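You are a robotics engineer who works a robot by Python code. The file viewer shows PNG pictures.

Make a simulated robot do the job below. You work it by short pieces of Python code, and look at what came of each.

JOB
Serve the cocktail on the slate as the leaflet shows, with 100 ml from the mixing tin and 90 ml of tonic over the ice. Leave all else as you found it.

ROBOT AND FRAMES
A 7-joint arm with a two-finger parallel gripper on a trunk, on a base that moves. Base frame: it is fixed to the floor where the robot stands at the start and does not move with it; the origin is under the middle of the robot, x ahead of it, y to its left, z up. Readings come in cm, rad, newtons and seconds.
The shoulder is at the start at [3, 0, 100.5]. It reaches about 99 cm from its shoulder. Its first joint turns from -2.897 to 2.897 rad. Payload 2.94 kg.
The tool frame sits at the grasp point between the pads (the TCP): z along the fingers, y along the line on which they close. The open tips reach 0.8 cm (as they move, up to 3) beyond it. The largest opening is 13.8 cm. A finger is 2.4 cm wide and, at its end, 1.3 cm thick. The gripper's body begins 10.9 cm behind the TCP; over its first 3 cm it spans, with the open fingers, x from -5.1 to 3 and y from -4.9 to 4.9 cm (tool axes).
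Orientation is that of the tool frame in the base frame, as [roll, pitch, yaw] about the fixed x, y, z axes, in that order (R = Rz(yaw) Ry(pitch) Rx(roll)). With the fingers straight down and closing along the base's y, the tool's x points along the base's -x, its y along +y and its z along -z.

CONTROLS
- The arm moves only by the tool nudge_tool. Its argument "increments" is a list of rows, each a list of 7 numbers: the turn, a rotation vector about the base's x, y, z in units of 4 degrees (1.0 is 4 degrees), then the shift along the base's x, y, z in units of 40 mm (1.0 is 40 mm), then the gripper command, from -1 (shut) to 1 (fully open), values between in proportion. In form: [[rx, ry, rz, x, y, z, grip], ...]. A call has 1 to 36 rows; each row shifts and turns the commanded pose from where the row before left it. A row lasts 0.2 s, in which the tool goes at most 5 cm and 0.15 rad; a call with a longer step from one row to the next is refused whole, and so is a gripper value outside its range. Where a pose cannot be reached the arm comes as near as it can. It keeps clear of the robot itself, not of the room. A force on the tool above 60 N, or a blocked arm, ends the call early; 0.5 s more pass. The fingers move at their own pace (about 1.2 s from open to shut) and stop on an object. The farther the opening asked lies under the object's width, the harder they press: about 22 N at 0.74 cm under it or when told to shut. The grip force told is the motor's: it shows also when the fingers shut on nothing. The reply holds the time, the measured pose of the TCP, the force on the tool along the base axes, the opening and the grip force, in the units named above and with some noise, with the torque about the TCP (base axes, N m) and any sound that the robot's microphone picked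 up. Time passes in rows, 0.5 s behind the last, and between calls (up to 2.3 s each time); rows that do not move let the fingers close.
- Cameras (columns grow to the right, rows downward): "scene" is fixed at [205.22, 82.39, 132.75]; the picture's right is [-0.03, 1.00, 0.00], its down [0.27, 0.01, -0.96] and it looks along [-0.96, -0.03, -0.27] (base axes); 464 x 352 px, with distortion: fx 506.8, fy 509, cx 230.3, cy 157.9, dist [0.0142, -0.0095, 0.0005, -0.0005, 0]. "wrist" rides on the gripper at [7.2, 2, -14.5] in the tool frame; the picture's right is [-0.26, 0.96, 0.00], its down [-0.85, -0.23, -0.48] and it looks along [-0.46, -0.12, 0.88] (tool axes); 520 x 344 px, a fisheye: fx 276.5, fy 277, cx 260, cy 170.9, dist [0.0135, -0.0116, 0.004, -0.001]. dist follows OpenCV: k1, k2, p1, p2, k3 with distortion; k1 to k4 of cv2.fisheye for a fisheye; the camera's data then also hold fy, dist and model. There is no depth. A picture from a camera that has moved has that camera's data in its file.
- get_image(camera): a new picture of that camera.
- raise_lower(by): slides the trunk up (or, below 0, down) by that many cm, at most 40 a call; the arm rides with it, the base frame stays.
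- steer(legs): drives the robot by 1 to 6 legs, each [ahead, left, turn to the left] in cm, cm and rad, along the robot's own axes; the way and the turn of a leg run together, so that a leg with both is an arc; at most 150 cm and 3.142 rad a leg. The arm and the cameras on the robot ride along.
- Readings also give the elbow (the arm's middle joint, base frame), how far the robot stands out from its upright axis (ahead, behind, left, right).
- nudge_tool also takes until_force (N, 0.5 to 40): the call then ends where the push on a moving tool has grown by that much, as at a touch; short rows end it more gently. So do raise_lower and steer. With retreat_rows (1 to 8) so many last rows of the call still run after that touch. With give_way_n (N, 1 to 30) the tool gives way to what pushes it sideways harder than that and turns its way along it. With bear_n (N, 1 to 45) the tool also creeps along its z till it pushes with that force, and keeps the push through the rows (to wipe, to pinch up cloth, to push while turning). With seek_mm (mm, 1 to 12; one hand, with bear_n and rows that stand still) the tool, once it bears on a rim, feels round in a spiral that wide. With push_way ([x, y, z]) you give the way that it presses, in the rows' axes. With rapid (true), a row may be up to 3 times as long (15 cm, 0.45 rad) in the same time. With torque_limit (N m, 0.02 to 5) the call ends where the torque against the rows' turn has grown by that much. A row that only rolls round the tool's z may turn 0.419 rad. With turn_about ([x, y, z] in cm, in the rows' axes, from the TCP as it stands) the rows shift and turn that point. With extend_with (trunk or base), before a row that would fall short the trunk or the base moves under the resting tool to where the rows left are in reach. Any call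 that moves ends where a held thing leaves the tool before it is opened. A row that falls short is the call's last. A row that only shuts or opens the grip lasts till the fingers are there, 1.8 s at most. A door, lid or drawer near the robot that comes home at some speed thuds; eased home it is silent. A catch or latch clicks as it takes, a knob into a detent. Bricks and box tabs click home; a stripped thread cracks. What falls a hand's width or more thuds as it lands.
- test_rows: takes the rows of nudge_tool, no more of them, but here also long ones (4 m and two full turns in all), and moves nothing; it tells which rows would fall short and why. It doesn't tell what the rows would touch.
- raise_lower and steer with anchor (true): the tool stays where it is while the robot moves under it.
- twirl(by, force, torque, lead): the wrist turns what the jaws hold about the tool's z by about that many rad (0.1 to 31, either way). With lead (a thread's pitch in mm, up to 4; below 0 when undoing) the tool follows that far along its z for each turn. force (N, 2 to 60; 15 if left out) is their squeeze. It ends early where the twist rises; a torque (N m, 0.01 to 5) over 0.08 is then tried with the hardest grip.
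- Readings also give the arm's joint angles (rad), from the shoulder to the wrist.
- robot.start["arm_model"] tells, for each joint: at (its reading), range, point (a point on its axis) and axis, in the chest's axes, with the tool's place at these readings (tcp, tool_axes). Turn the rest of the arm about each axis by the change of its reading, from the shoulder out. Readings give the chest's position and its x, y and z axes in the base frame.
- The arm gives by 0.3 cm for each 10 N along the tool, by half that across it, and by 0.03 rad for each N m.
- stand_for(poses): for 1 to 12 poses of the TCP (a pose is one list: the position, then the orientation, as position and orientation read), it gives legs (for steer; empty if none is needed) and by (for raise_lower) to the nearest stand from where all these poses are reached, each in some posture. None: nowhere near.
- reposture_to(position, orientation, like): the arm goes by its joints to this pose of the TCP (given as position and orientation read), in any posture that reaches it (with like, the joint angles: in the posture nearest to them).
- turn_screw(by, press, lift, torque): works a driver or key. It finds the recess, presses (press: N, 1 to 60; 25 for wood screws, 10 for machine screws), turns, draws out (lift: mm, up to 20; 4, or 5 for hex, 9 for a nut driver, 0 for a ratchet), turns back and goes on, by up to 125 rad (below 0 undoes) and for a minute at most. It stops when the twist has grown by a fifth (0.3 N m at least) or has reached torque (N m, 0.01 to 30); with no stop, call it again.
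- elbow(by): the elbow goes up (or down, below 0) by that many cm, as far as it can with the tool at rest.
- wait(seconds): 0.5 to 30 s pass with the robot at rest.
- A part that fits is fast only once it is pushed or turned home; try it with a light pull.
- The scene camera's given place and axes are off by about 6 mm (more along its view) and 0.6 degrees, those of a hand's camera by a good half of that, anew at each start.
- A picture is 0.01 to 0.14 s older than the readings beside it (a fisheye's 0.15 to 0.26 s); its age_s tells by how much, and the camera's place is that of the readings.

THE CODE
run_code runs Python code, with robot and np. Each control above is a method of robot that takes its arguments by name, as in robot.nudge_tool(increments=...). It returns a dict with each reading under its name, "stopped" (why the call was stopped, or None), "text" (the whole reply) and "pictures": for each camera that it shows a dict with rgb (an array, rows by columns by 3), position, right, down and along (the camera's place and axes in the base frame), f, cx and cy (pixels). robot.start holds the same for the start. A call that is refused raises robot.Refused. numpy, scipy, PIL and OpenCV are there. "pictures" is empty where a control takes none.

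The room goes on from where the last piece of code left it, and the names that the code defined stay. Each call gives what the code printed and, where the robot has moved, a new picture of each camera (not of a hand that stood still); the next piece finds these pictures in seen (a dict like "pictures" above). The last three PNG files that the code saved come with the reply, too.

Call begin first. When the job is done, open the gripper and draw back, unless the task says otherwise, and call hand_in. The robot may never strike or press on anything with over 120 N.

Request:
begin()

```text
The code runs in /workdir/runs/start0.
time: 0.0
position: [47.14, 14.8, 106.7]
orientation: [3.14, 0.001, -3.141]
ft_force: [-0.6, 0.4, 0.3]
torque: [-0.03, 0.02, 0.03]
finger_gap: 13.81
gripper_force: 0.0
joint angles: [0.017, 0.244, 0.424, 1.468, -0.101, 1.45, 0.408]
elbow: [14.61, 1.08, 134.7]
trunk travel left (down, up): [-22.5, 22.9]
robot x, y, heading: [-0.28, -0.13, 0.001]
stands out: [52.2, 28.3, 29.7, 28.3]
chest position: [-0.05, 0.02, 100.48]
chest axes: [[1.0, 0.0, 0.0], [0.0, 1.0, 0.0], [0.0, 0.0, 1.0]]
at 0 s; pictures: scene, wrist
```

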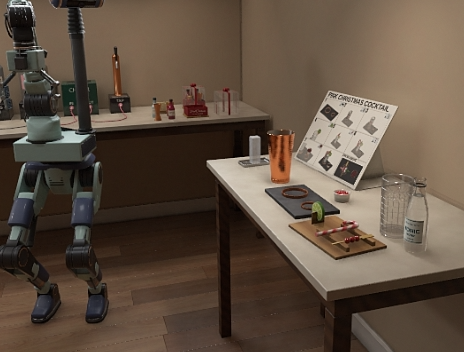

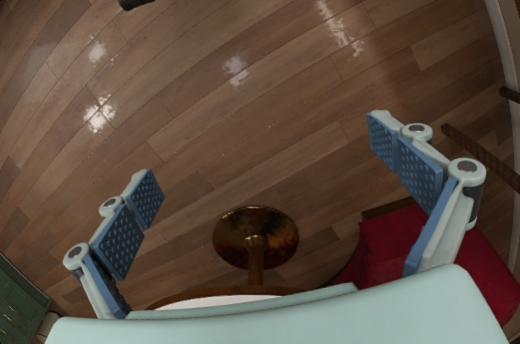

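```python
from PIL import Image
import cv2
s=robot.start
for k,v in s.items():
    if k!='pictures': print(k,v)
for k,v in s['pictures'].items():
    print(k,{a:b for a,b in v.items() if a!='rgb'})
im=Image.fromarray(s['pictures']['scene']['rgb'])
im.crop((200,70,464,320)).resize((1320,1250),Image.LANCZOS).save('a.png')
im.resize((1392,1056),Image.LANCZOS).save('b.png')
```

```text
stopped None
text time: 0.0
position: [47.14, 14.8, 106.7]
orientation: [3.14, 0.001, -3.141]
ft_force: [-0.6, 0.4, 0.3]
torque: [-0.03, 0.02, 0.03]
finger_gap: 13.81
gripper_force: 0.0
joint angles: [0.017, 0.244, 0.424, 1.468, -0.101, 1.45, 0.408]
elbow: [14.61, 1.08, 134.7]
trunk travel left (down, up): [-22.5, 22.9]
robot x, y, heading: [-0.28, -0.13, 0.001]
stands out: [52.2, 28.3, 29.7, 28.3]
chest position: [-0.05, 0.02, 100.48]
chest axes: [[1.0, 0.0, 0.0], [0.0, 1.0, 0.0], [0.0, 0.0, 1.0]]
time 0.0
position [47.14, 14.8, 106.7]
orientation [3.14, 0.001, -3.141]
ft_force [-0.6, 0.4, 0.3]
torque [-0.03, 0.02, 0.03]
finger_gap 13.81
gripper_force 0.0
joint angles [0.017, 0.244, 0.424, 1.468, -0.101, 1.45, 0.408]
elbow [14.61, 1.08, 134.7]
trunk travel left (down, up) [-22.5, 22.9]
robot x, y, heading [-0.28, -0.13, 0.001]
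stands out [52.2, 28.3, 29.7, 28.3]
chest position [-0.05, 0.02, 100.48]
chest axes [[1.0, 0.0, 0.0], [0.0, 1.0, 0.0], [0.0, 0.0, 1.0]]
arm_model {'at': [0.01728, 0.24365, 0.42481, 1.468, -0.10053, 1.45054, 0.40876], 'range': [[-2.86234, 2.86234], [-1.46608, 2.05949], [-2.56563, 2.56563], [0.03491, 2.56563], [-2.86234, 2.86234], [-2.00713, 2.00713], [-3.00197, 3.00197]], 'point': [[3.0, 0.0, -14.0], [3.0, 0.0, 0.0], [5.61, -0.04, 10.48], [14.73, 1.21, 34.19], [25.45, 5.47, 36.23], [47.13, 14.85, 33.4], [47.14, 14.85, 26.4]], 'axis': [[0.0, 0.0, -1.0], [0.0173, 0.9999, 0.0], [0.2412, -0.0042, 0.9705], [-0.3842, 0.9179, 0.0994], [0.9112, 0.3943, -0.1191], [-0.3971, 0.9178, -0.0002], [0.0009, 0.0002, -1.0]], 'slides': [False, False, False, False, False, False, False], 'tcp': [47.16, 14.86, 6.2], 'tool_axes': [[-1.0, 0.0003, -0.0009], [0.0003, 1.0, 0.0002], [0.0009, 0.0002, -1.0]]}
scene {'position': array([205.22,  82.39, 132.75]), 'right': array([-0.0323,  0.9995,  0.    ]), 'down': array([ 0.2737,  0.0089, -0.9618]), 'along': array([-0.9613, -0.0311, -0.2738]), 'f': 506.8, 'cx': 230.3, 'cy': 157.9, 'fy': 509.0, 'dist': array([ 0.0142, -0.0095,  0.0005, -0.0005,  0.    ]), 'model': 'radial', 'age_s': 0.018}
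wrist {'position': array([ 39.91,  16.94, 121.18]), 'right': array([2.631e-01, 9.648e-01, 5.000e-04]), 'down': array([ 0.8478, -0.2314,  0.4772]), 'along': array([ 0.4605, -0.1252, -0.8788]), 'f': 276.5, 'cx': 260.0, 'cy': 170.9, 'fy': 277.0, 'dist': array([ 0.0135, -0.0116,  0.004 , -0.001 ]), 'model': 'fisheye', 'age_s': 0.239}
at 0 s; pictures: a.png, b.png
```

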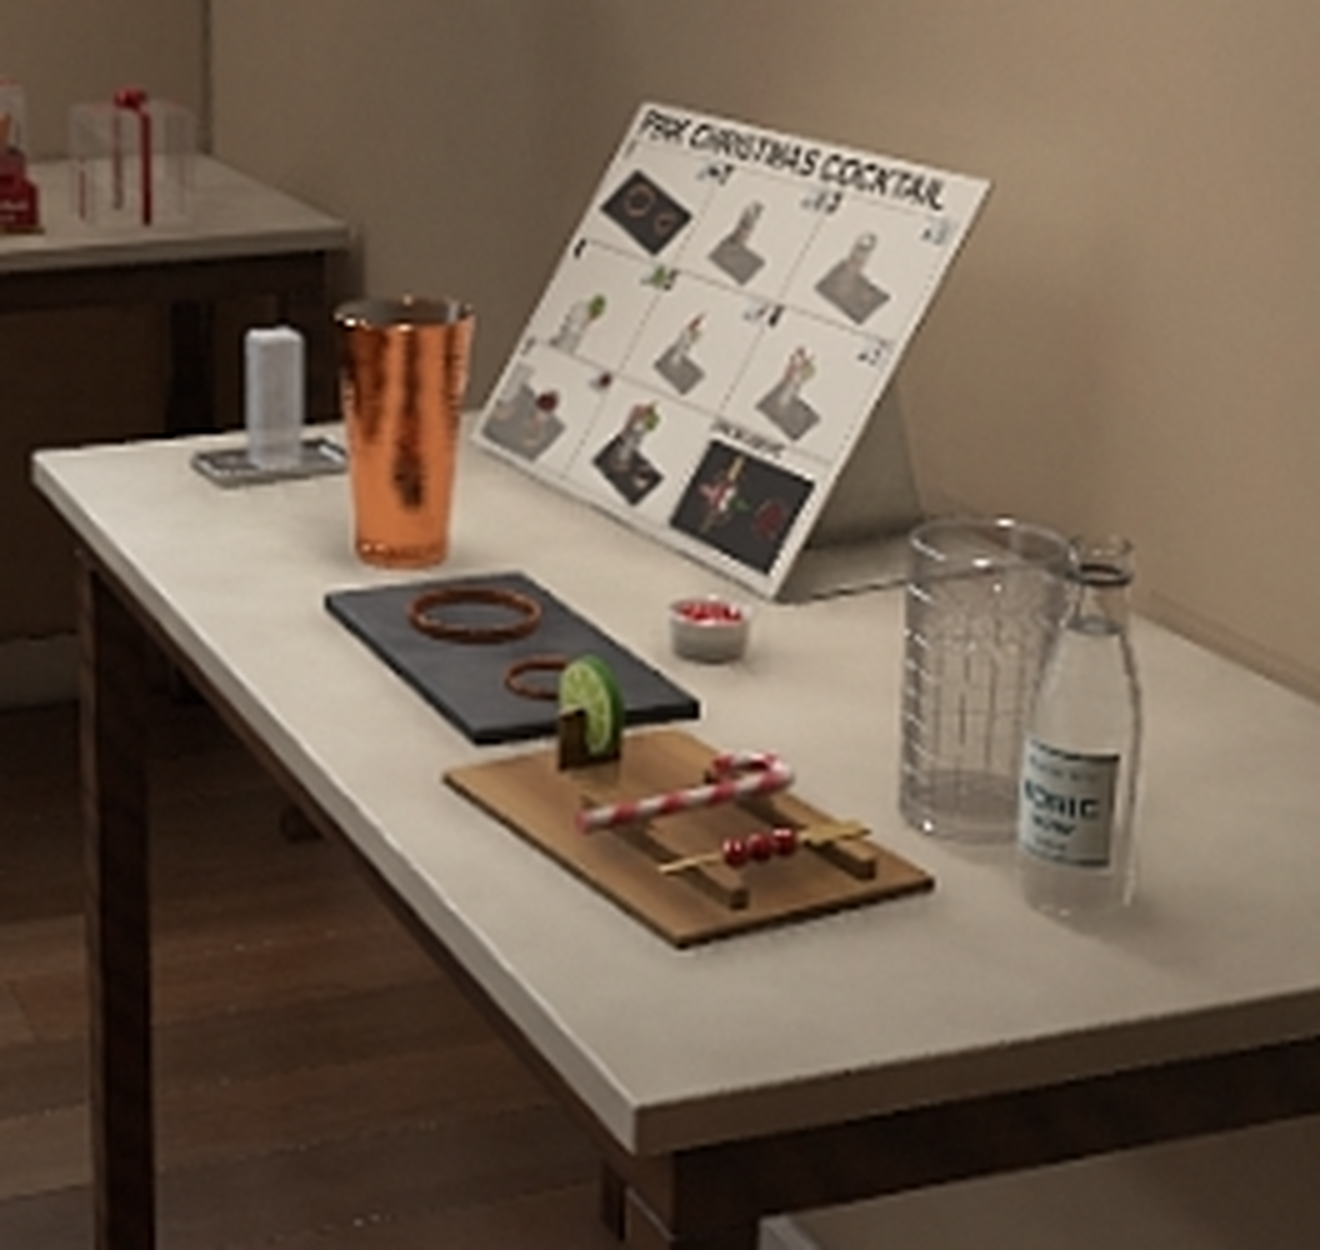

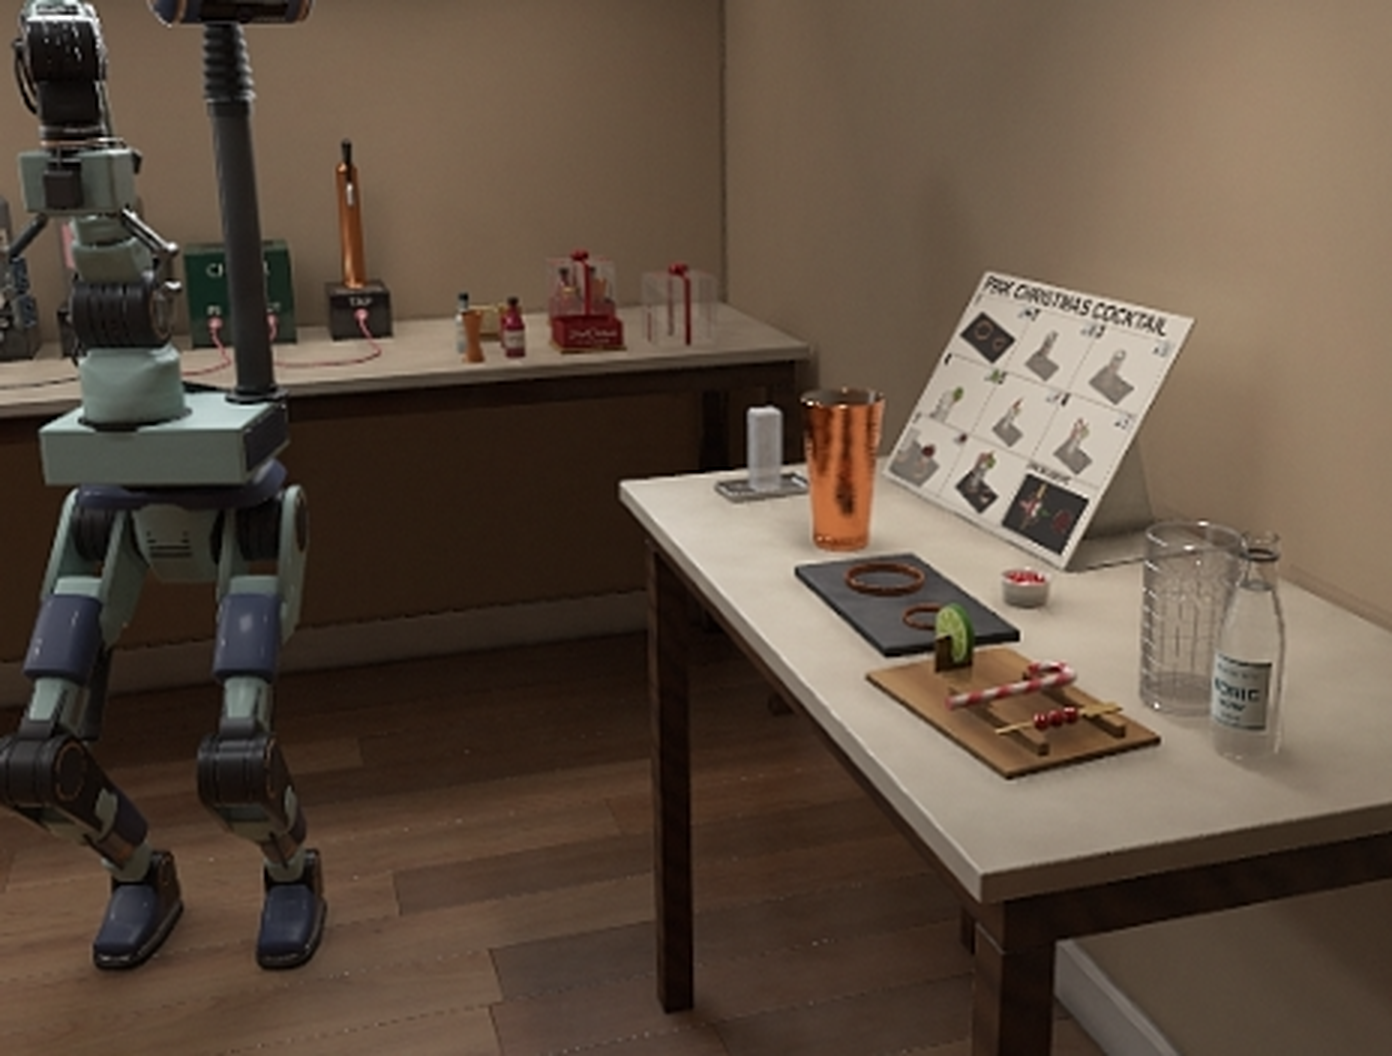

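```python
from scipy.spatial.transform import Rotation as Rot
np.set_printoptions(precision=2,suppress=True,linewidth=150)
def ray(c,u,v):
    K=np.array([[c['f'],0,c['cx']],[0,c['fy'],c['cy']],[0,0,1.]])
    p=np.array([[[u,v]]],float)
    if c['model']=='fisheye': n=cv2.fisheye.undistortPoints(p,K,np.array(c['dist'],float))[0,0]
    else: n=cv2.undistortPoints(p,K,np.array(c['dist'],float))[0,0]
    d=n[0]*np.array(c['right'])+n[1]*np.array(c['down'])+np.array(c['along'])
    return np.array(c['position'],float),d/np.linalg.norm(d)
def onz(c,u,v,z):
    o,d=ray(c,u,v); return o+d*(z-o[2])/d[2]
def onax(c,u,v,ax,val):
    o,d=ray(c,u,v); return o+d*(val-o[ax])/d[ax]
def proj(c,P):
    P=np.atleast_2d(np.array(P,float))-np.array(c['position'])
    Q=np.stack([P@c['right'],P@c['down'],P@c['along']],1)
    if c['model']=='fisheye':
        r=np.hypot(Q[:,0],Q[:,1])+1e-12; th=np.arctan2(r,Q[:,2]); k=c['dist']
        td=th*(1+k[0]*th**2+k[1]*th**4+k[2]*th**6+k[3]*th**8)
        return np.stack([c['cx']+c['f']*td*Q[:,0]/r,c['cy']+c['fy']*td*Q[:,1]/r],1)
    K=np.array([[c['f'],0,c['cx']],[0,c['fy'],c['cy']],[0,0,1.]])
    return cv2.projectPoints(Q,np.zeros(3),np.zeros(3),K,np.array(c['dist'],float))[0][:,0]
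def tri(obs):
    A=np.zeros((3,3));b=np.zeros(3);L=[]
    for c,u,v in obs:
        o,d=ray(c,u,v);M=np.eye(3)-np.outer(d,d);A+=M;b+=M@o;L.append((o,M))
    p=np.linalg.solve(A,b)
    return p,[round(float(np.linalg.norm(M@(p-o))),2) for o,M in L]
S0=s['pictures']['scene']
f=onz(S0,675/3,1010/3,0);print('leg foot',f)
print('top at leg',onax(S0,620/3,485/3,0,f[0]-4))
for h in (72,75,78):
    print(h)
    for n,(u,v) in dict(c1=(620,483),c2=(980,877),tin=(840,542),glass=(1190,698),bottle=(1245,748),ring=(885,582),ice=(765,487),bowl=(1025,598),leafL=(885,472),leafR=(1060,568),right=(1392,805)).items():
        print('  ',n,onz(S0,u/3,v/3,h))
print('feet',onz(S0,285/3,965/3,0),onz(S0,130/3,965/3,0))
```

```text
leg foot [17.24 74.06  0.  ]
top at leg [13.24 66.83 76.44]
72
   c1 [-2.92 65.52 72.  ]
   c2 [102.1  100.94  72.  ]
   tin [22.62 95.3  72.  ]
   glass [ 68.76 126.02  72.  ]
   bottle [ 79.41 127.89  72.  ]
   ring [37.17 99.64 72.  ]
   ice [-1.57 86.2  72.  ]
   bowl [ 41.94 115.03  72.  ]
   leafL [ -9.9  103.88  72.  ]
   leafR [ 31.56 121.04  72.  ]
   right [ 89.59 136.68  72.  ]
75
   c1 [ 7.36 66.36 75.  ]
   c2 [107.19 100.03  75.  ]
   tin [31.64 94.66 75.  ]
   glass [ 75.5  123.86  75.  ]
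   bottle [ 85.62 125.64  75.  ]
   ring [45.47 98.79 75.  ]
   ice [ 8.65 86.01 75.  ]
   bowl [ 50.   113.42  75.  ]
   leafL [  0.72 102.82  75.  ]
   leafR [ 40.14 119.14  75.  ]
   right [ 95.3 134.   75. ]
78
   c1 [17.64 67.19 78.  ]
   c2 [112.28  99.11  78.  ]
   tin [40.66 94.02 78.  ]
   glass [ 82.24 121.71  78.  ]
   bottle [ 91.83 123.39  78.  ]
   ring [53.77 97.94 78.  ]
   ice [18.86 85.82 78.  ]
   bowl [ 58.07 111.81  78.  ]
   leafL [ 11.35 101.76  78.  ]
   leafR [ 48.71 117.23  78.  ]
   right [101.01 131.32  78.  ]
feet [ 8.05 15.31  0.  ] [ 8.69 -7.83  0.  ]
at 0 s; pictures: none, as the robot has not moved
```

```python
W0=s['pictures']['wrist']
print('pedestal',onz(W0,256,237,0),onz(W0,256,206,0))
print('chair',onz(W0,362,212,45),onz(W0,410,200,45),onz(W0,362,212,0),onz(W0,410,200,0))
print('leg',onz(W0,443,128,0),onz(W0,502,92,0))
print('roundtable',onz(W0,256,286,74))
Image.fromarray(W0['rgb']).resize((1560,1032),Image.LANCZOS).save('a.png')
```

```text
pedestal [145.19 -14.14   0.  ] [123.56  -8.05   0.  ]
chair [105.8  37.2  45. ] [106.41  56.72  45.  ] [144.73  49.16   0.  ] [145.69  80.22   0.  ]
leg [104.04 101.27   0.  ] [ 90.25 148.53   0.  ]
roundtable [98.45 -0.12 74.  ]
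at 0 s; pictures: a.png
```

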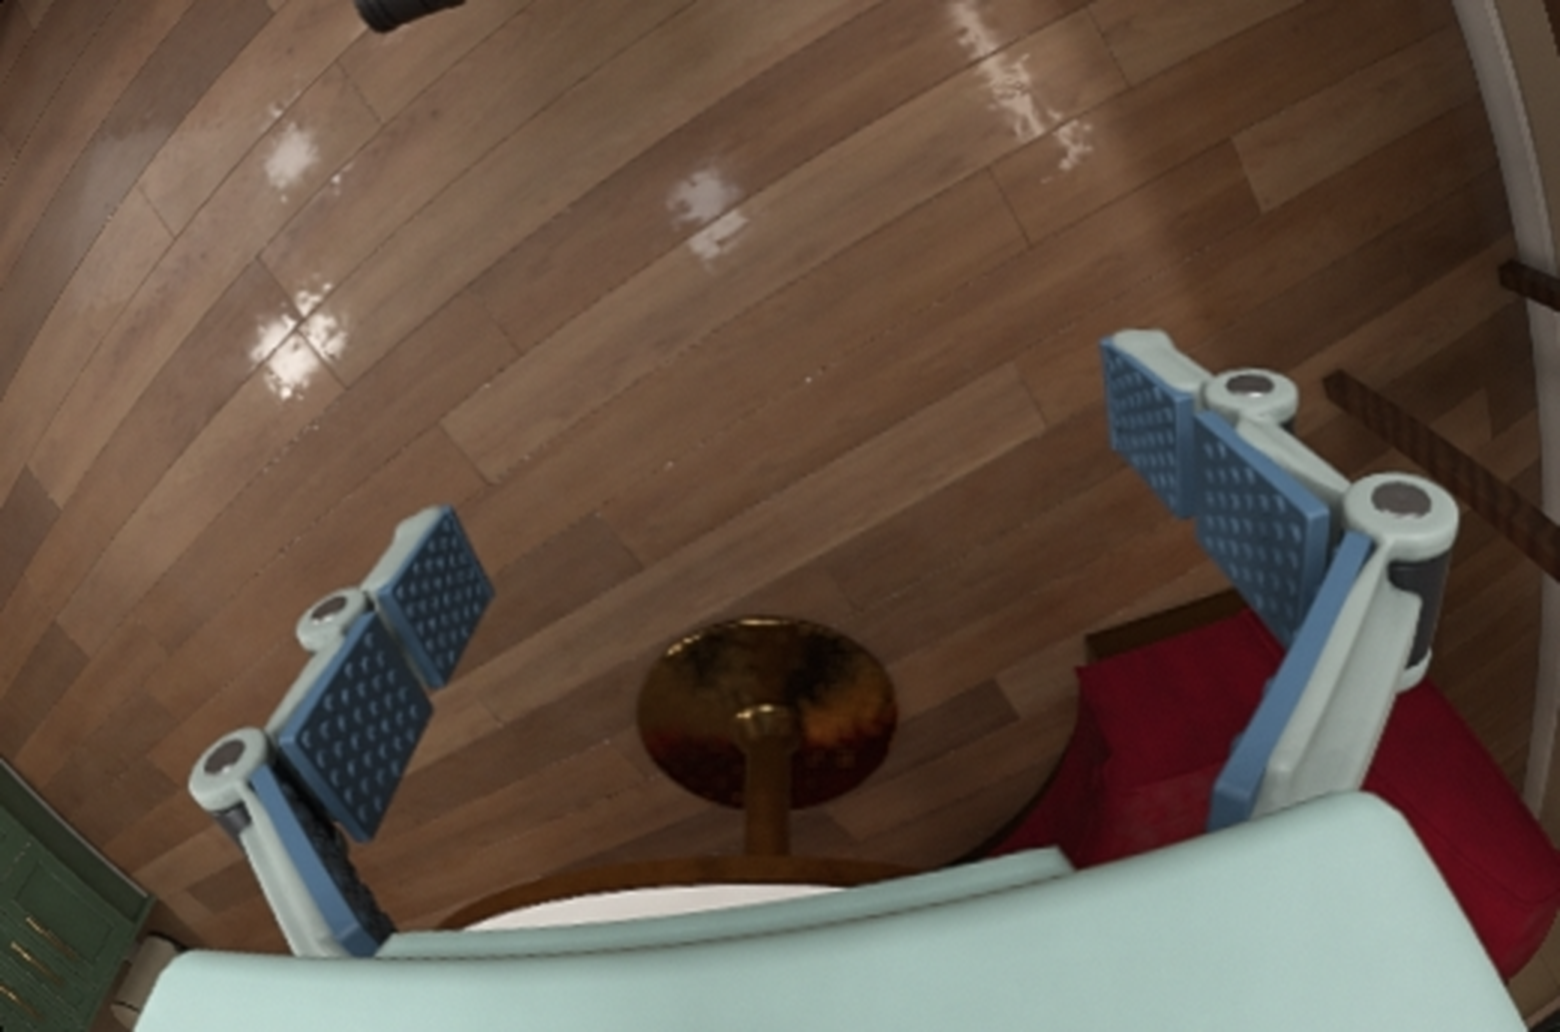

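```python
r=robot.steer(legs=[[0,0,1.897],[10,-78,0]])
print(r['text'])
```

```text
time: 11.8
position: [41.4, 73.97, 106.76]
orientation: [3.141, 0.001, -1.246]
ft_force: [-0.7, 0.9, -0.2]
torque: [-0.02, 0.02, -0.01]
finger_gap: 13.81
gripper_force: 0.0
joint angles: [0.017, 0.244, 0.424, 1.468, -0.099, 1.45, 0.408]
elbow: [64.74, 47.38, 134.6]
trunk travel left (down, up): [-22.5, 22.9]
robot x, y, heading: [70.6, 34.1, 1.896]
stands out: [52.2, 28.3, 29.7, 28.3]
chest position: [70.42, 34.1, 100.53]
chest axes: [[-0.3186, 0.9479, -0.0001], [-0.9479, -0.3186, -0.0001], [-0.0001, 0.0, 1.0]]
at 12 s; pictures: scene, wrist
```

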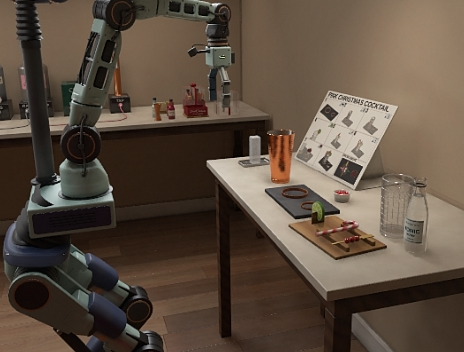

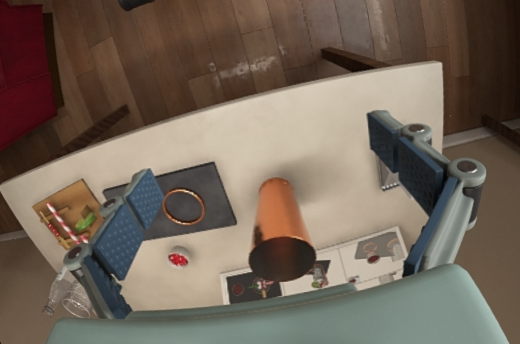

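```python
H=1.896
RT=Rot.from_euler('z',H).as_matrix(); OT=np.array([60.,83,0])
def toB(p): return OT+RT@np.array(p,float)
def toT(p): return RT.T@(np.array(p,float)-OT)
def camT(c):
    d=dict(c); d['position']=toT(c['position'])
    for k in('right','down','along'): d[k]=RT.T@np.array(c[k])
    return d
last=r; G=[1.0]
def upd(r):
    global last; last=r; return r
def pose(r=None):
    r=r or last
    return toT(r['position']), RT.T@Rot.from_euler('xyz',r['orientation']).as_matrix()
def Rz(a): return Rot.from_euler('z',a,degrees=True).as_matrix()
def Ry(a): return Rot.from_euler('y',a,degrees=True).as_matrix()
def Rx(a): return Rot.from_euler('x',a,degrees=True).as_matrix()
RD=np.diag([-1.,1,-1])
def ori(yaw=0,out=0,roll=0):
    "out: lean of the fingers from straight down toward +X (90 = level); yaw about z; roll about tool z"
    return Rz(yaw)@Ry(-out)@RD@Rz(roll)
def mkrows(p0,R0,p1,R1,g,v=3.0,w=6.0,n=None,ease=True):
    dp=RT@(np.array(p1,float)-p0); rv=np.degrees(RT@Rot.from_matrix(R1@R0.T).as_rotvec())
    if n is None:
        n=max(1,int(np.ceil(max(np.linalg.norm(dp)/v,np.linalg.norm(rv)/w))))
        if ease and n>=2: n+=2
    wt=np.ones(n)
    if ease and n>=4: wt[0]=wt[-1]=1/3; wt[1]=wt[-2]=2/3
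    wt/=wt.sum()
    return [list(rv*k/4)+list(dp*k/4)+[g] for k in wt]
def show(r=None):
    r=r or last; p,R=pose(r)
    print('t',r['time'],'pT',p,'z',R[:,2],'y',R[:,1],'F',RT.T@np.array(r['ft_force']),'gap',r['finger_gap'],'gf',r['gripper_force'],'q',np.array(r['joint angles']),'STOP:' +str(r['stopped']) if r['stopped'] else '')
    known=('time','position','orientation','ft_force','torque','finger_gap','gripper_force','joint angles','elbow','trunk travel','robot x','stands out','chest')
    for l in r['text'].split('\n'):
        if not l.startswith(known): print('   >>',l)
def send(rows,**kw):
    rows=[[float(x) for x in q] for q in rows]
    for i in range(0,len(rows),36):
        r=upd(robot.nudge_tool(increments=rows[i:i+36],**kw))
        if r['stopped']: break
    return r
def test(p,R):
    p0,R0=pose()
    return robot.test_rows(increments=[[float(x) for x in q] for q in mkrows(p0,R0,p,R,G[0],n=20,ease=False)])
def go(p=None,R=None,g=None,v=3.0,w=6.0,quiet=False,**kw):
    p0,R0=pose()
    if p is None:p=p0
    if R is None:R=R0
    if g is not None:G[0]=g
    r=send(mkrows(p0,R0,p,R,G[0],v,w),**kw)
    if not quiet or r['stopped']: show(r)
    return r
def pic(cam='wrist'):
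    r=robot.get_image(camera=cam); return camT(r['pictures'][cam])
def save(c,name='a.png',box=None,k=3,rot=0):
    im=Image.fromarray(c['rgb'])
    if box: im=im.crop(box)
    im=im.resize((int(im.width*k),int(im.height*k)),Image.LANCZOS)
    if rot: im=im.rotate(rot,expand=True)
    im.save(name)
SC=camT(seen['scene']); W1=camT(seen['wrist'])
for n,a,b in [('tinbase',(280,181),(274,190)),('ring',(295,194),(184,207)),('bowl',(341.7,192.5),(178,258)),('tintop',(280.7,132.3),(282,259)),('corner',(207,161),(442,62)),('slateFL',(265,189),(215,161.5)),('slateBL',(304,185),(237,224))]:
    print(n,tri([(SC,*a),(W1,*b)]))
print(onz(SC,294.5,157,76),onz(SC,355,189.5,76))
print(onax(SC,328.5,90.7,1,46.5),onax(SC,398,106,1,4.7))
print(robot.test_rows(increments=[[0,0,0,0,0,0.1,1]]))
```

```text
tinbase (array([17.85, 17.55, 76.93]), [0.09, 0.09])
ring (array([15.9 ,  0.04, 78.58]), [0.29, 0.29])
bowl (array([28.08, -6.76, 79.94]), [0.06, 0.06])
tintop (array([17.94, 17.93, 94.32]), [0.35, 0.35])
corner (array([ 0.99, 54.6 , 75.17]), [0.05, 0.05])
slateFL (array([ 8.98,  8.99, 77.73]), [0.02, 0.02])
slateBL (array([22.9 ,  8.63, 78.02]), [0.24, 0.24])
[36.26 47.12 76.  ] [39.52  4.46 76.  ]
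[ 49.85  46.5  102.73] [ 53.46   4.7  103.43]
{'stopped': None, 'text': 'every row is in reach', 'every row is in reach': '', 'pictures': {}}
at 12 s; pictures: scene, wrist
```

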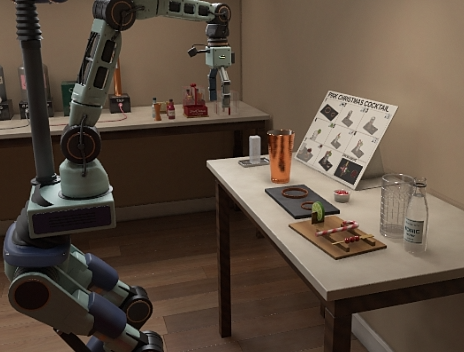

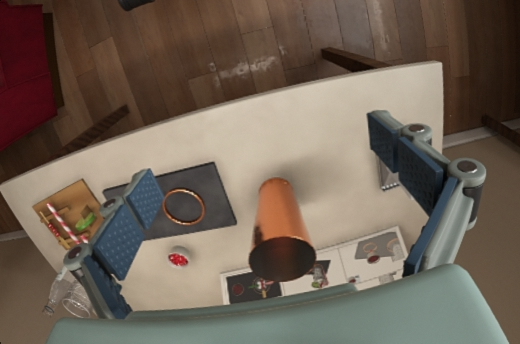

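```python
show()
print(test([24,22,104],ori(0,35))['text'])
go([24,22,104],ori(0,35))
c=pic();save(c,'a.png',k=3,rot=180)
```

```text
t 11.8 pT [ -2.61  20.51 106.76] z [ 0.  0. -1.] y [0. 1. 0.] F [ 1.08  0.38 -0.2 ] gap 13.81 gf 0.0 q [ 0.02  0.24  0.42  1.47 -0.1   1.45  0.41] 
every row is in reach
t 14.5 pT [ 24.02  22.   104.02] z [ 0.57 -0.   -0.82] y [ 0.  1. -0.] F [ 0.6  -0.41  0.3 ] gap 13.81 gf 0.0 q [-0.13  0.59  0.28  1.16 -0.45  0.86  0.52] 
   >> joints allow a turn about the tool's z of: [3.142, -3.84]
at 14 s; pictures: scene, wrist, a.png
```

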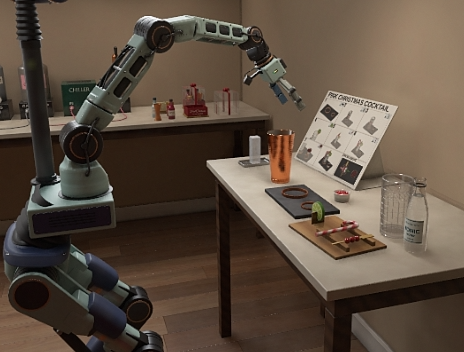

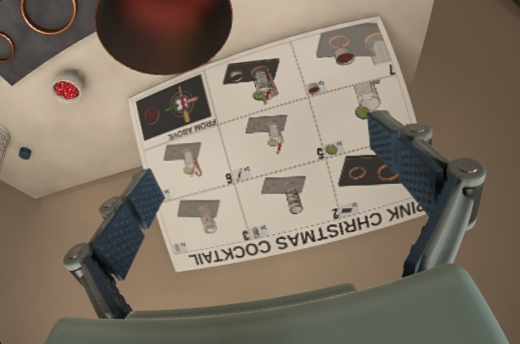

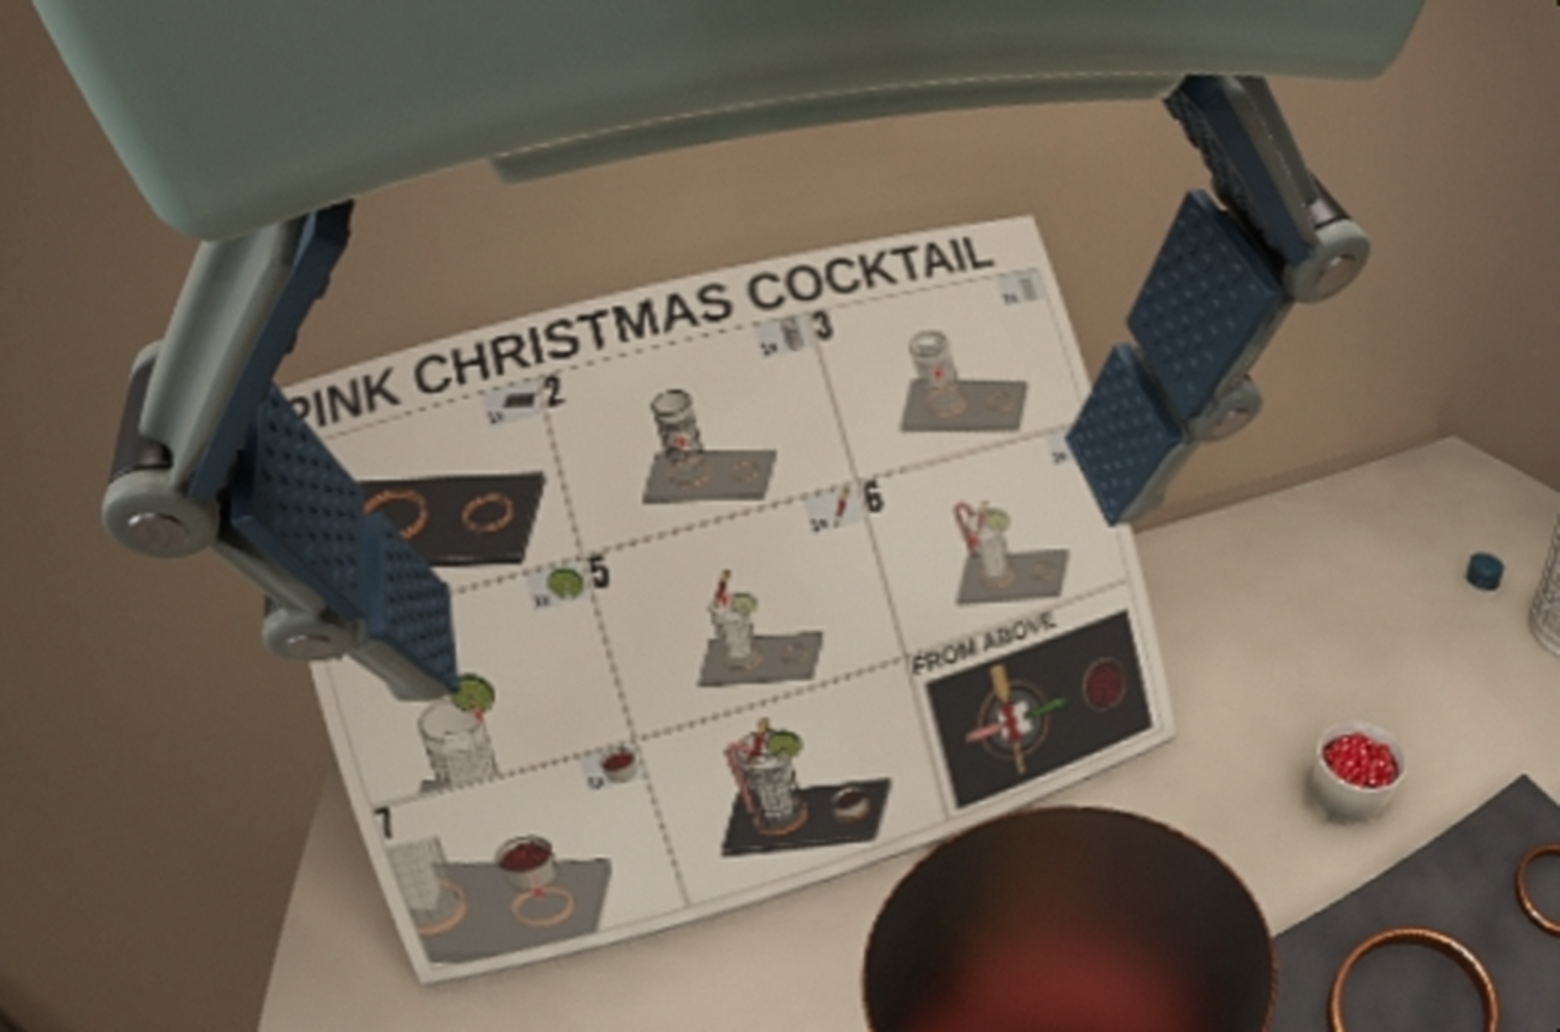

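```python
W2=c
def un(u,v,k=3): return (519.5-(u+.5)/k+0.0, 343.5-(v+.5)/k)
TR=tri([(SC,398,106),(W2,*un(1031,215))]);BR=tri([(SC,355,189.5),(W2,*un(1174,738)),(W1,220,272)]);BL=tri([(SC,294.5,157),(W2,*un(424,984)),(W1,399,226)])
print(TR,BR,BL)
print(tri([(SC,341.7,192.5),(W1,178,258),(W2,*un(1360,760))]))
print(tri([(SC,304,185),(W1,237,224),(W2,*un(1524,773))]))
print(onz(W2,*un(1485,572),77.5))
```

```text
(array([ 51.05,   1.22, 104.49]), [0.34, 0.34]) (array([36.75, -0.2 , 77.89]), [0.07, 0.24, 0.18]) (array([34.43, 42.39, 77.62]), [0.33, 0.22, 0.24])
(array([28.23, -6.8 , 80.02]), [0.11, 0.23, 0.34])
(array([18.89,  3.22, 84.76]), [4.56, 7.17, 7.96])
[ 38.75 -34.63  77.5 ]
at 14 s; pictures: none, as the robot has not moved
```

```python
LBL=np.array([34.43,42.39,77.62]);LU=np.array([36.75,-0.2,77.89])-LBL;LU/=np.linalg.norm(LU)
LV=np.array([14.3,1.4,26.6]);LV-=LU*(LV@LU);LV/=np.linalg.norm(LV);LN=np.cross(LU,LV);print(LN)
def rect(c,O,U,V,u0,u1,v0,v1,ppc=40):
    us=np.arange(u0,u1,1/ppc);vs=np.arange(v1,v0,-1/ppc)
    uu,vv=np.meshgrid(us,vs)
    P=np.array(O)+uu.reshape(-1,1)*np.array(U)+vv.reshape(-1,1)*np.array(V)
    px=proj(c,P).reshape(uu.shape+(2,)).astype(np.float32)
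    return cv2.remap(np.ascontiguousarray(c['rgb']),px[...,0],px[...,1],cv2.INTER_CUBIC)
def picN(cam='wrist',n=4):
    cs=[pic(cam) for i in range(n)]
    c=dict(cs[-1]);c['rgb']=np.mean([x['rgb'] for x in cs],0).round().astype(np.uint8)
    for k in('position','right','down','along'): c[k]=np.mean([x[k] for x in cs],0)
    return c
LP={}
outs=[]
for i,u in enumerate([7.5,21,34.5]):
    ctr=LBL+LU*u+LV*20
    p=ctr+LN*5.0
    print(p)
    go(p,ori(0,30)); robot.wait(seconds=0.5)
    LP[i]=picN()
    Image.fromarray(rect(LP[i],LBL,LU,LV,u-8.5,u+8.5,8.5,29,55)).save('abc'[i]+'.png')
```

```text
[-0.88 -0.04  0.47]
[39.92 35.3  97.64]
t 16.1 pT [ 31.48  28.3  100.84] z [ 0.54  0.   -0.84] y [0. 1. 0.] F [-0.38 -0.19  0.9 ] gap 13.81 gf 0.1 q [-0.32  1.16  0.24  0.16 -0.43  1.29  0.37] 
   >> out of reach, approached as far as the arm can: row 5 (row 5: the arm is stretched; short by 0.5 cm and 0.0 rad)
   >> joints allow a turn about the tool's z of: [2.618, -3.316]
[40.65 21.83 97.73]
t 17.3 pT [ 31.75  28.06 100.79] z [ 0.54  0.   -0.84] y [0. 1. 0.] F [ 0.03 -0.54 -0.6 ] gap 13.81 gf 0.0 q [-0.32  1.17  0.24  0.15 -0.43  1.29  0.36] 
   >> out of reach, approached as far as the arm can: row 1 (row 1: the arm is stretched; short by 0.9 cm and 0.0 rad)
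   >> joints allow a turn about the tool's z of: [2.618, -3.316]
[41.39  8.35 97.81]
t 18.4 pT [ 31.98  27.5  100.68] z [ 0.54  0.   -0.84] y [0. 1. 0.] F [ 0.06 -0.44 -0.1 ] gap 13.81 gf 0.1 q [-0.28  1.12  0.38  0.25 -0.56  1.25  0.39] 
   >> out of reach, approached as far as the arm can: row 2 (row 2: the arm is stretched; short by 1.9 cm and 0.0 rad)
   >> joints allow a turn about the tool's z of: [2.618, -3.316]
at 19 s; pictures: scene, wrist, a.png, b.png, c.png
```

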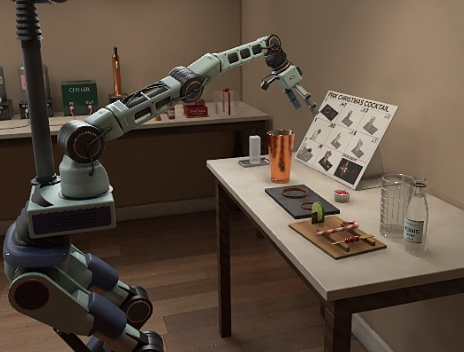

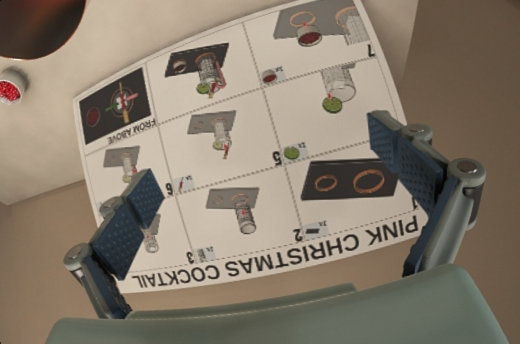

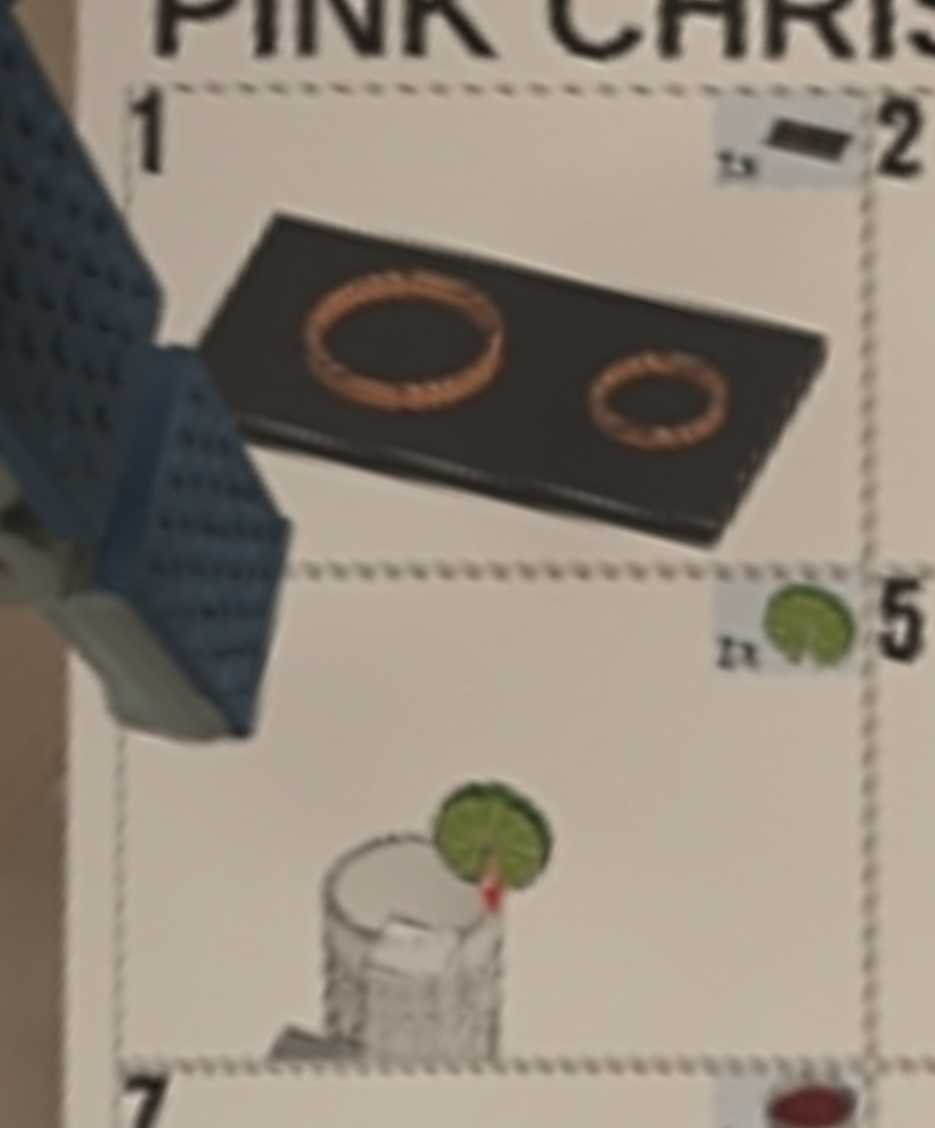

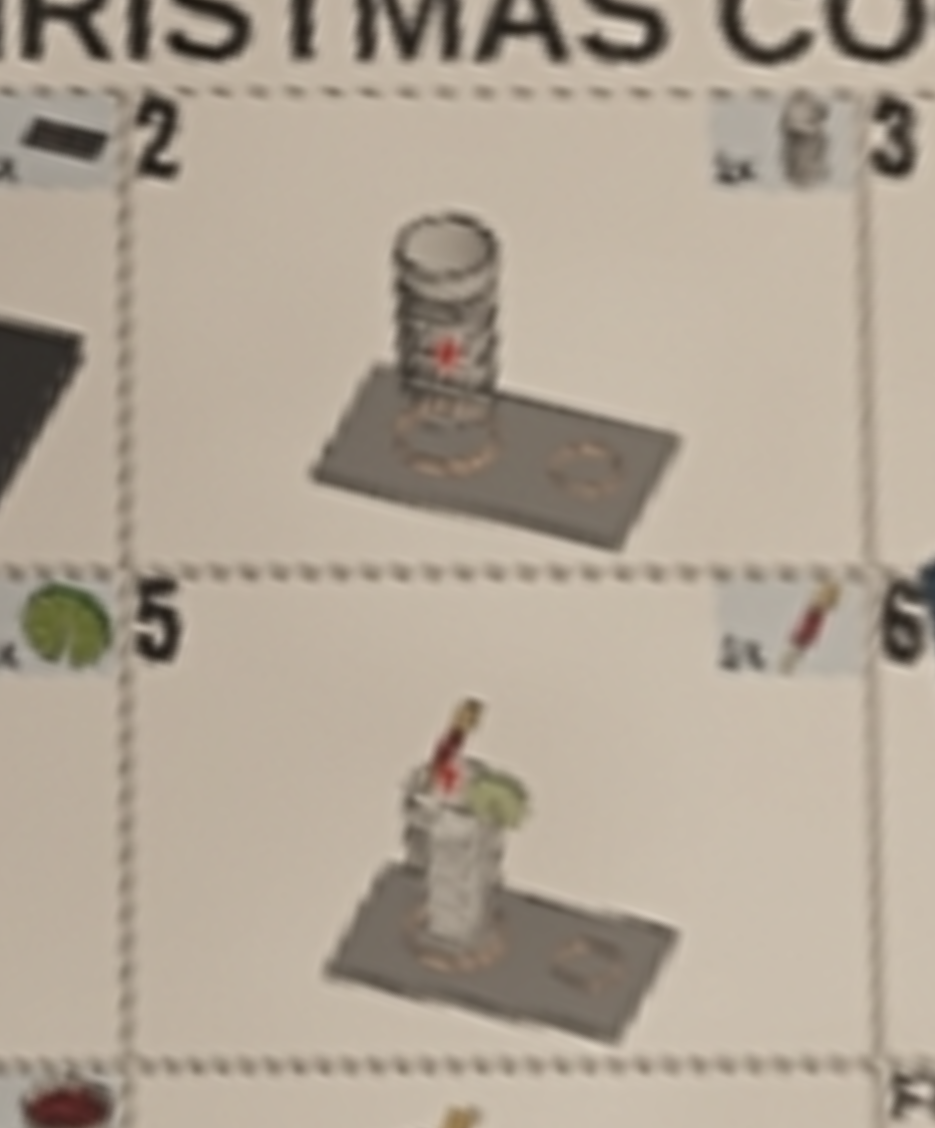

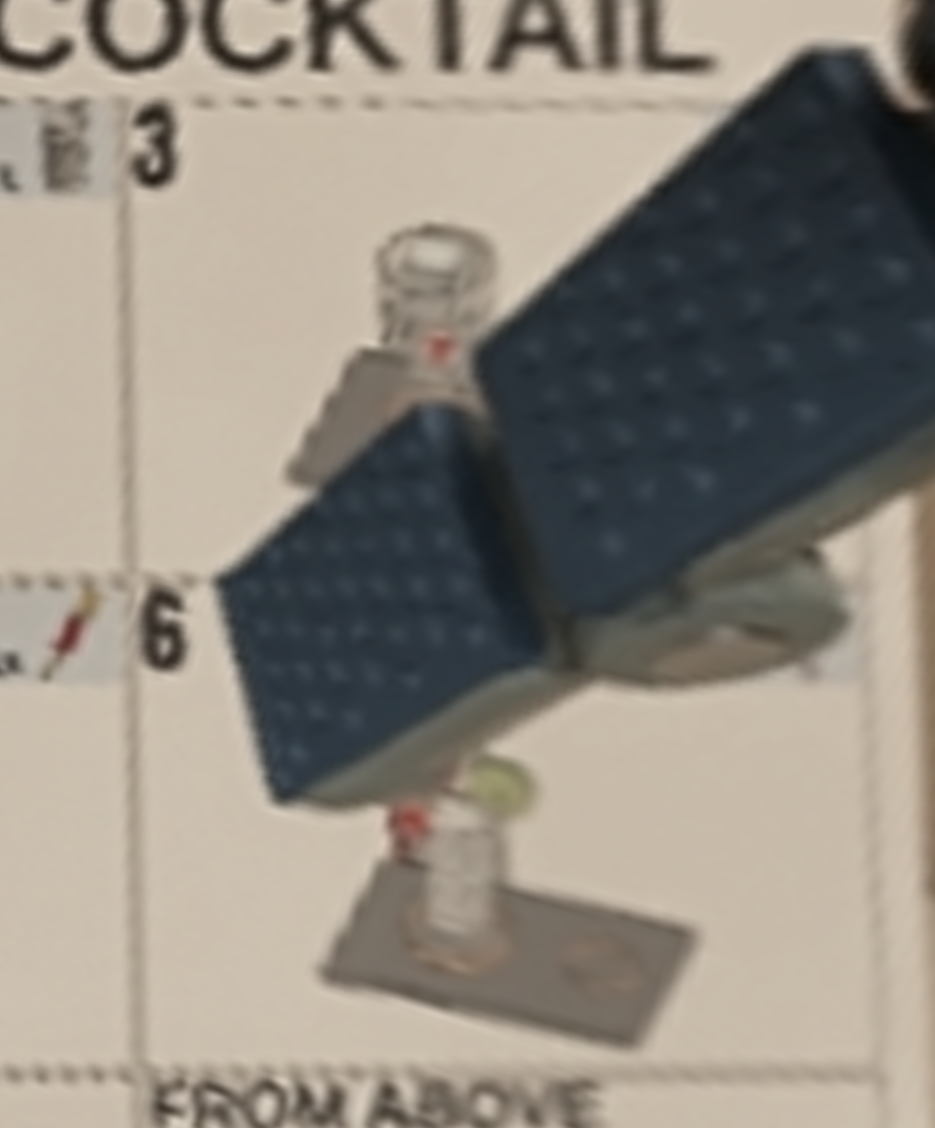

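```python
go([12,18,108],ori(0,30))
upd(robot.steer(legs=[[12,0,0]]));show();print(last['robot x, y, heading'],last['stands out'])
u=34.5;p=LBL+LU*u+LV*19+LN*5.5
print(test(p,ori(0,30))['text'])
go(p,ori(0,30)); robot.wait(seconds=0.5)
LP[2]=picN()
Image.fromarray(rect(LP[2],LBL,LU,LV,u-8.5,u+8.5,8.5,29,55)).save('a.png')
Image.fromarray(rect(LP[2],LBL,LU,LV,13,43,0,11,50)).save('b.png')
```

```text
t 21.3 pT [ 11.83  17.98 107.95] z [ 0.5  -0.   -0.87] y [-0.  1. -0.] F [-0.73  0.03  0.3 ] gap 13.81 gf 0.0 q [ 0.02  0.24  0.35  1.52 -0.3   0.9   0.43] 
   >> joints allow a turn about the tool's z of: [2.618, -3.84]
t 22.8 pT [ 23.98  18.21 107.85] z [ 0.5  -0.   -0.87] y [-0.  1. -0.] F [-0.19 -0.25 -0.2 ] gap 13.81 gf 0.1 q [ 0.02  0.25  0.35  1.52 -0.3   0.91  0.43] 
[66.87, 45.38, 1.898] [63.1, 28.3, 29.7, 28.3]
every row is in reach
t 25.2 pT [40.37  8.01 97.26] z [ 0.5  -0.   -0.87] y [-0.  1. -0.] F [-0.51 -0.25  0.6 ] gap 13.81 gf 0.1 q [ 0.11  0.75  0.3   1.04 -0.3   0.86  0.19] 
   >> joints allow a turn about the tool's z of: [3.316, -3.491]
at 26 s; pictures: scene, wrist, a.png, b.png
```

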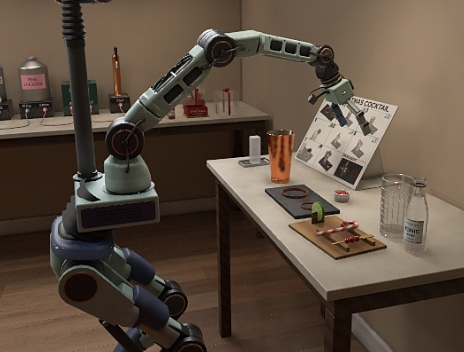

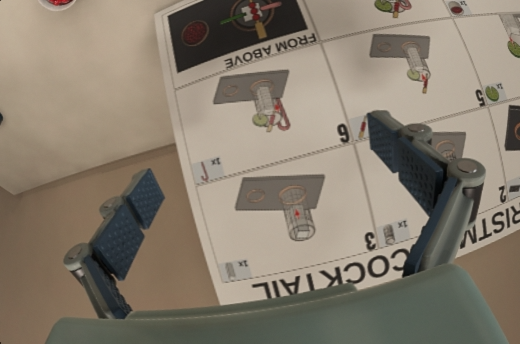

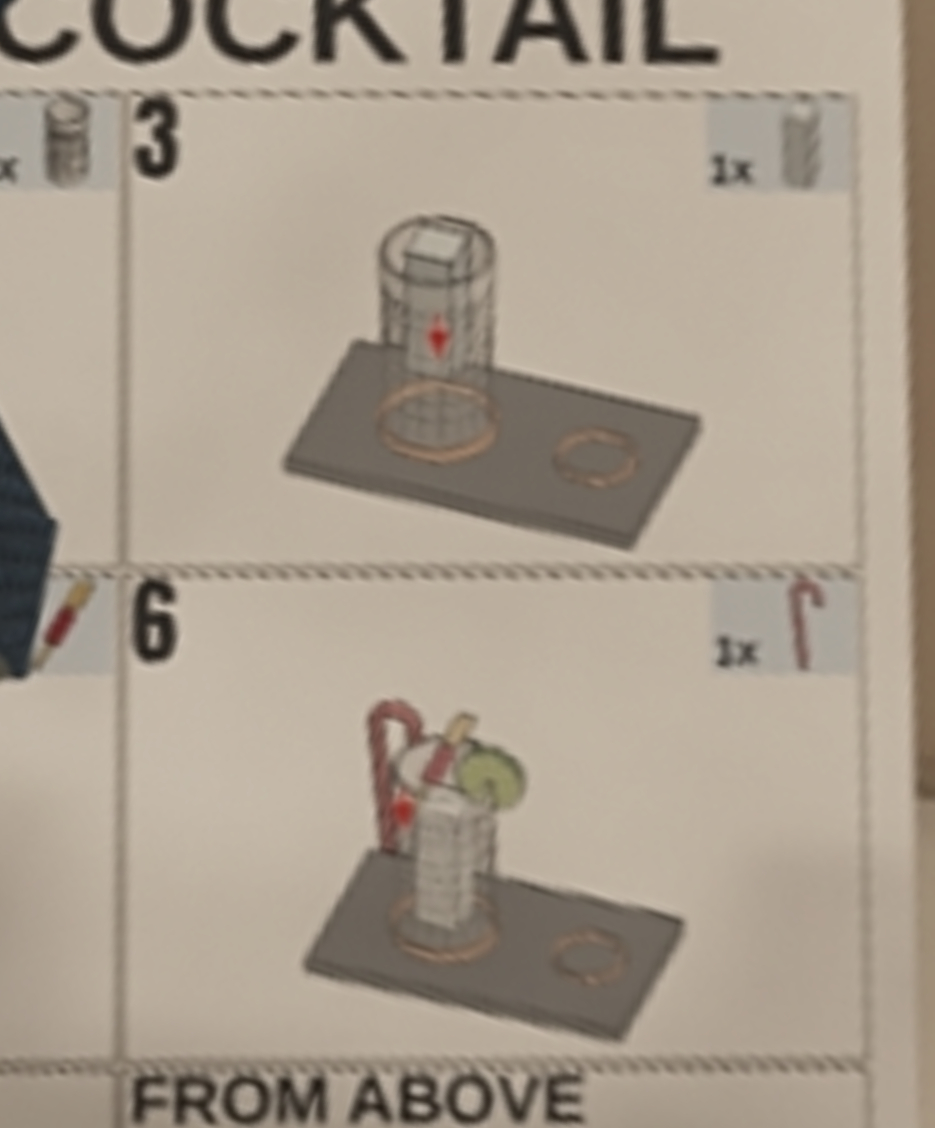

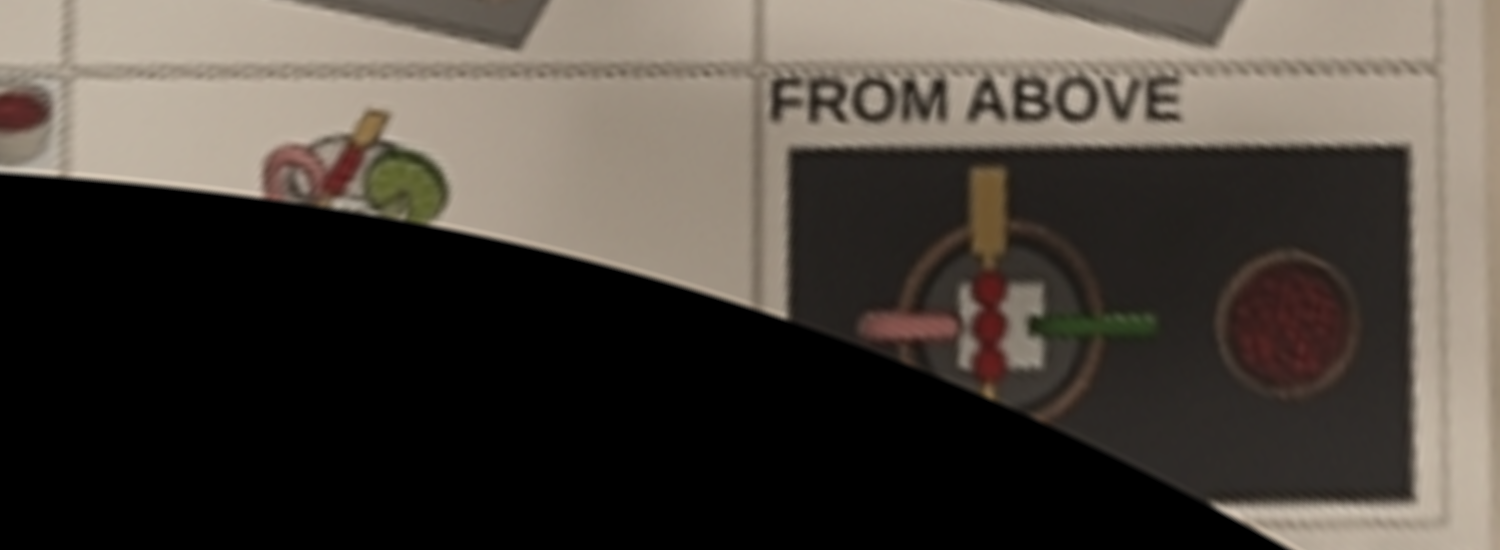

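```python
go([36.5,12,90],ori(0,8)); robot.wait(seconds=0.5)
LP[3]=picN()
Image.fromarray(rect(LP[3],LBL,LU,LV,27,43,0,11,80)).save('a.png')
go([36.5,24,90],ori(0,8)); robot.wait(seconds=0.5)
LP[4]=picN()
Image.fromarray(rect(LP[4],LBL,LU,LV,13,29,0,19,65)).save('b.png')
Image.fromarray(rect(LP[4],LBL,LU,LV,0,16,0,19,65)).save('c.png')
print(last['chest position'])
```

```text
t 27.2 pT [36.68 12.01 89.97] z [ 0.14 -0.   -0.99] y [0. 1. 0.] F [-0.03 -0.41 -0.8 ] gap 13.81 gf 0.1 q [-0.01  1.04  0.29  0.62 -0.27  1.36  0.18] 
   >> joints allow a turn about the tool's z of: [2.967, -3.316]
t 29.5 pT [36.17 24.18 89.75] z [ 0.14  0.   -0.99] y [-0.  1.  0.] F [-0.35  0.22 -0.9 ] gap 13.81 gf 0.0 q [-0.25  1.27  0.26  0.14 -0.29  1.59  0.28] 
   >> joints allow a turn about the tool's z of: [0.349, -0.175]
[66.69, 45.4, 100.68]
at 30 s; pictures: scene, wrist, a.png, b.png, c.png
```

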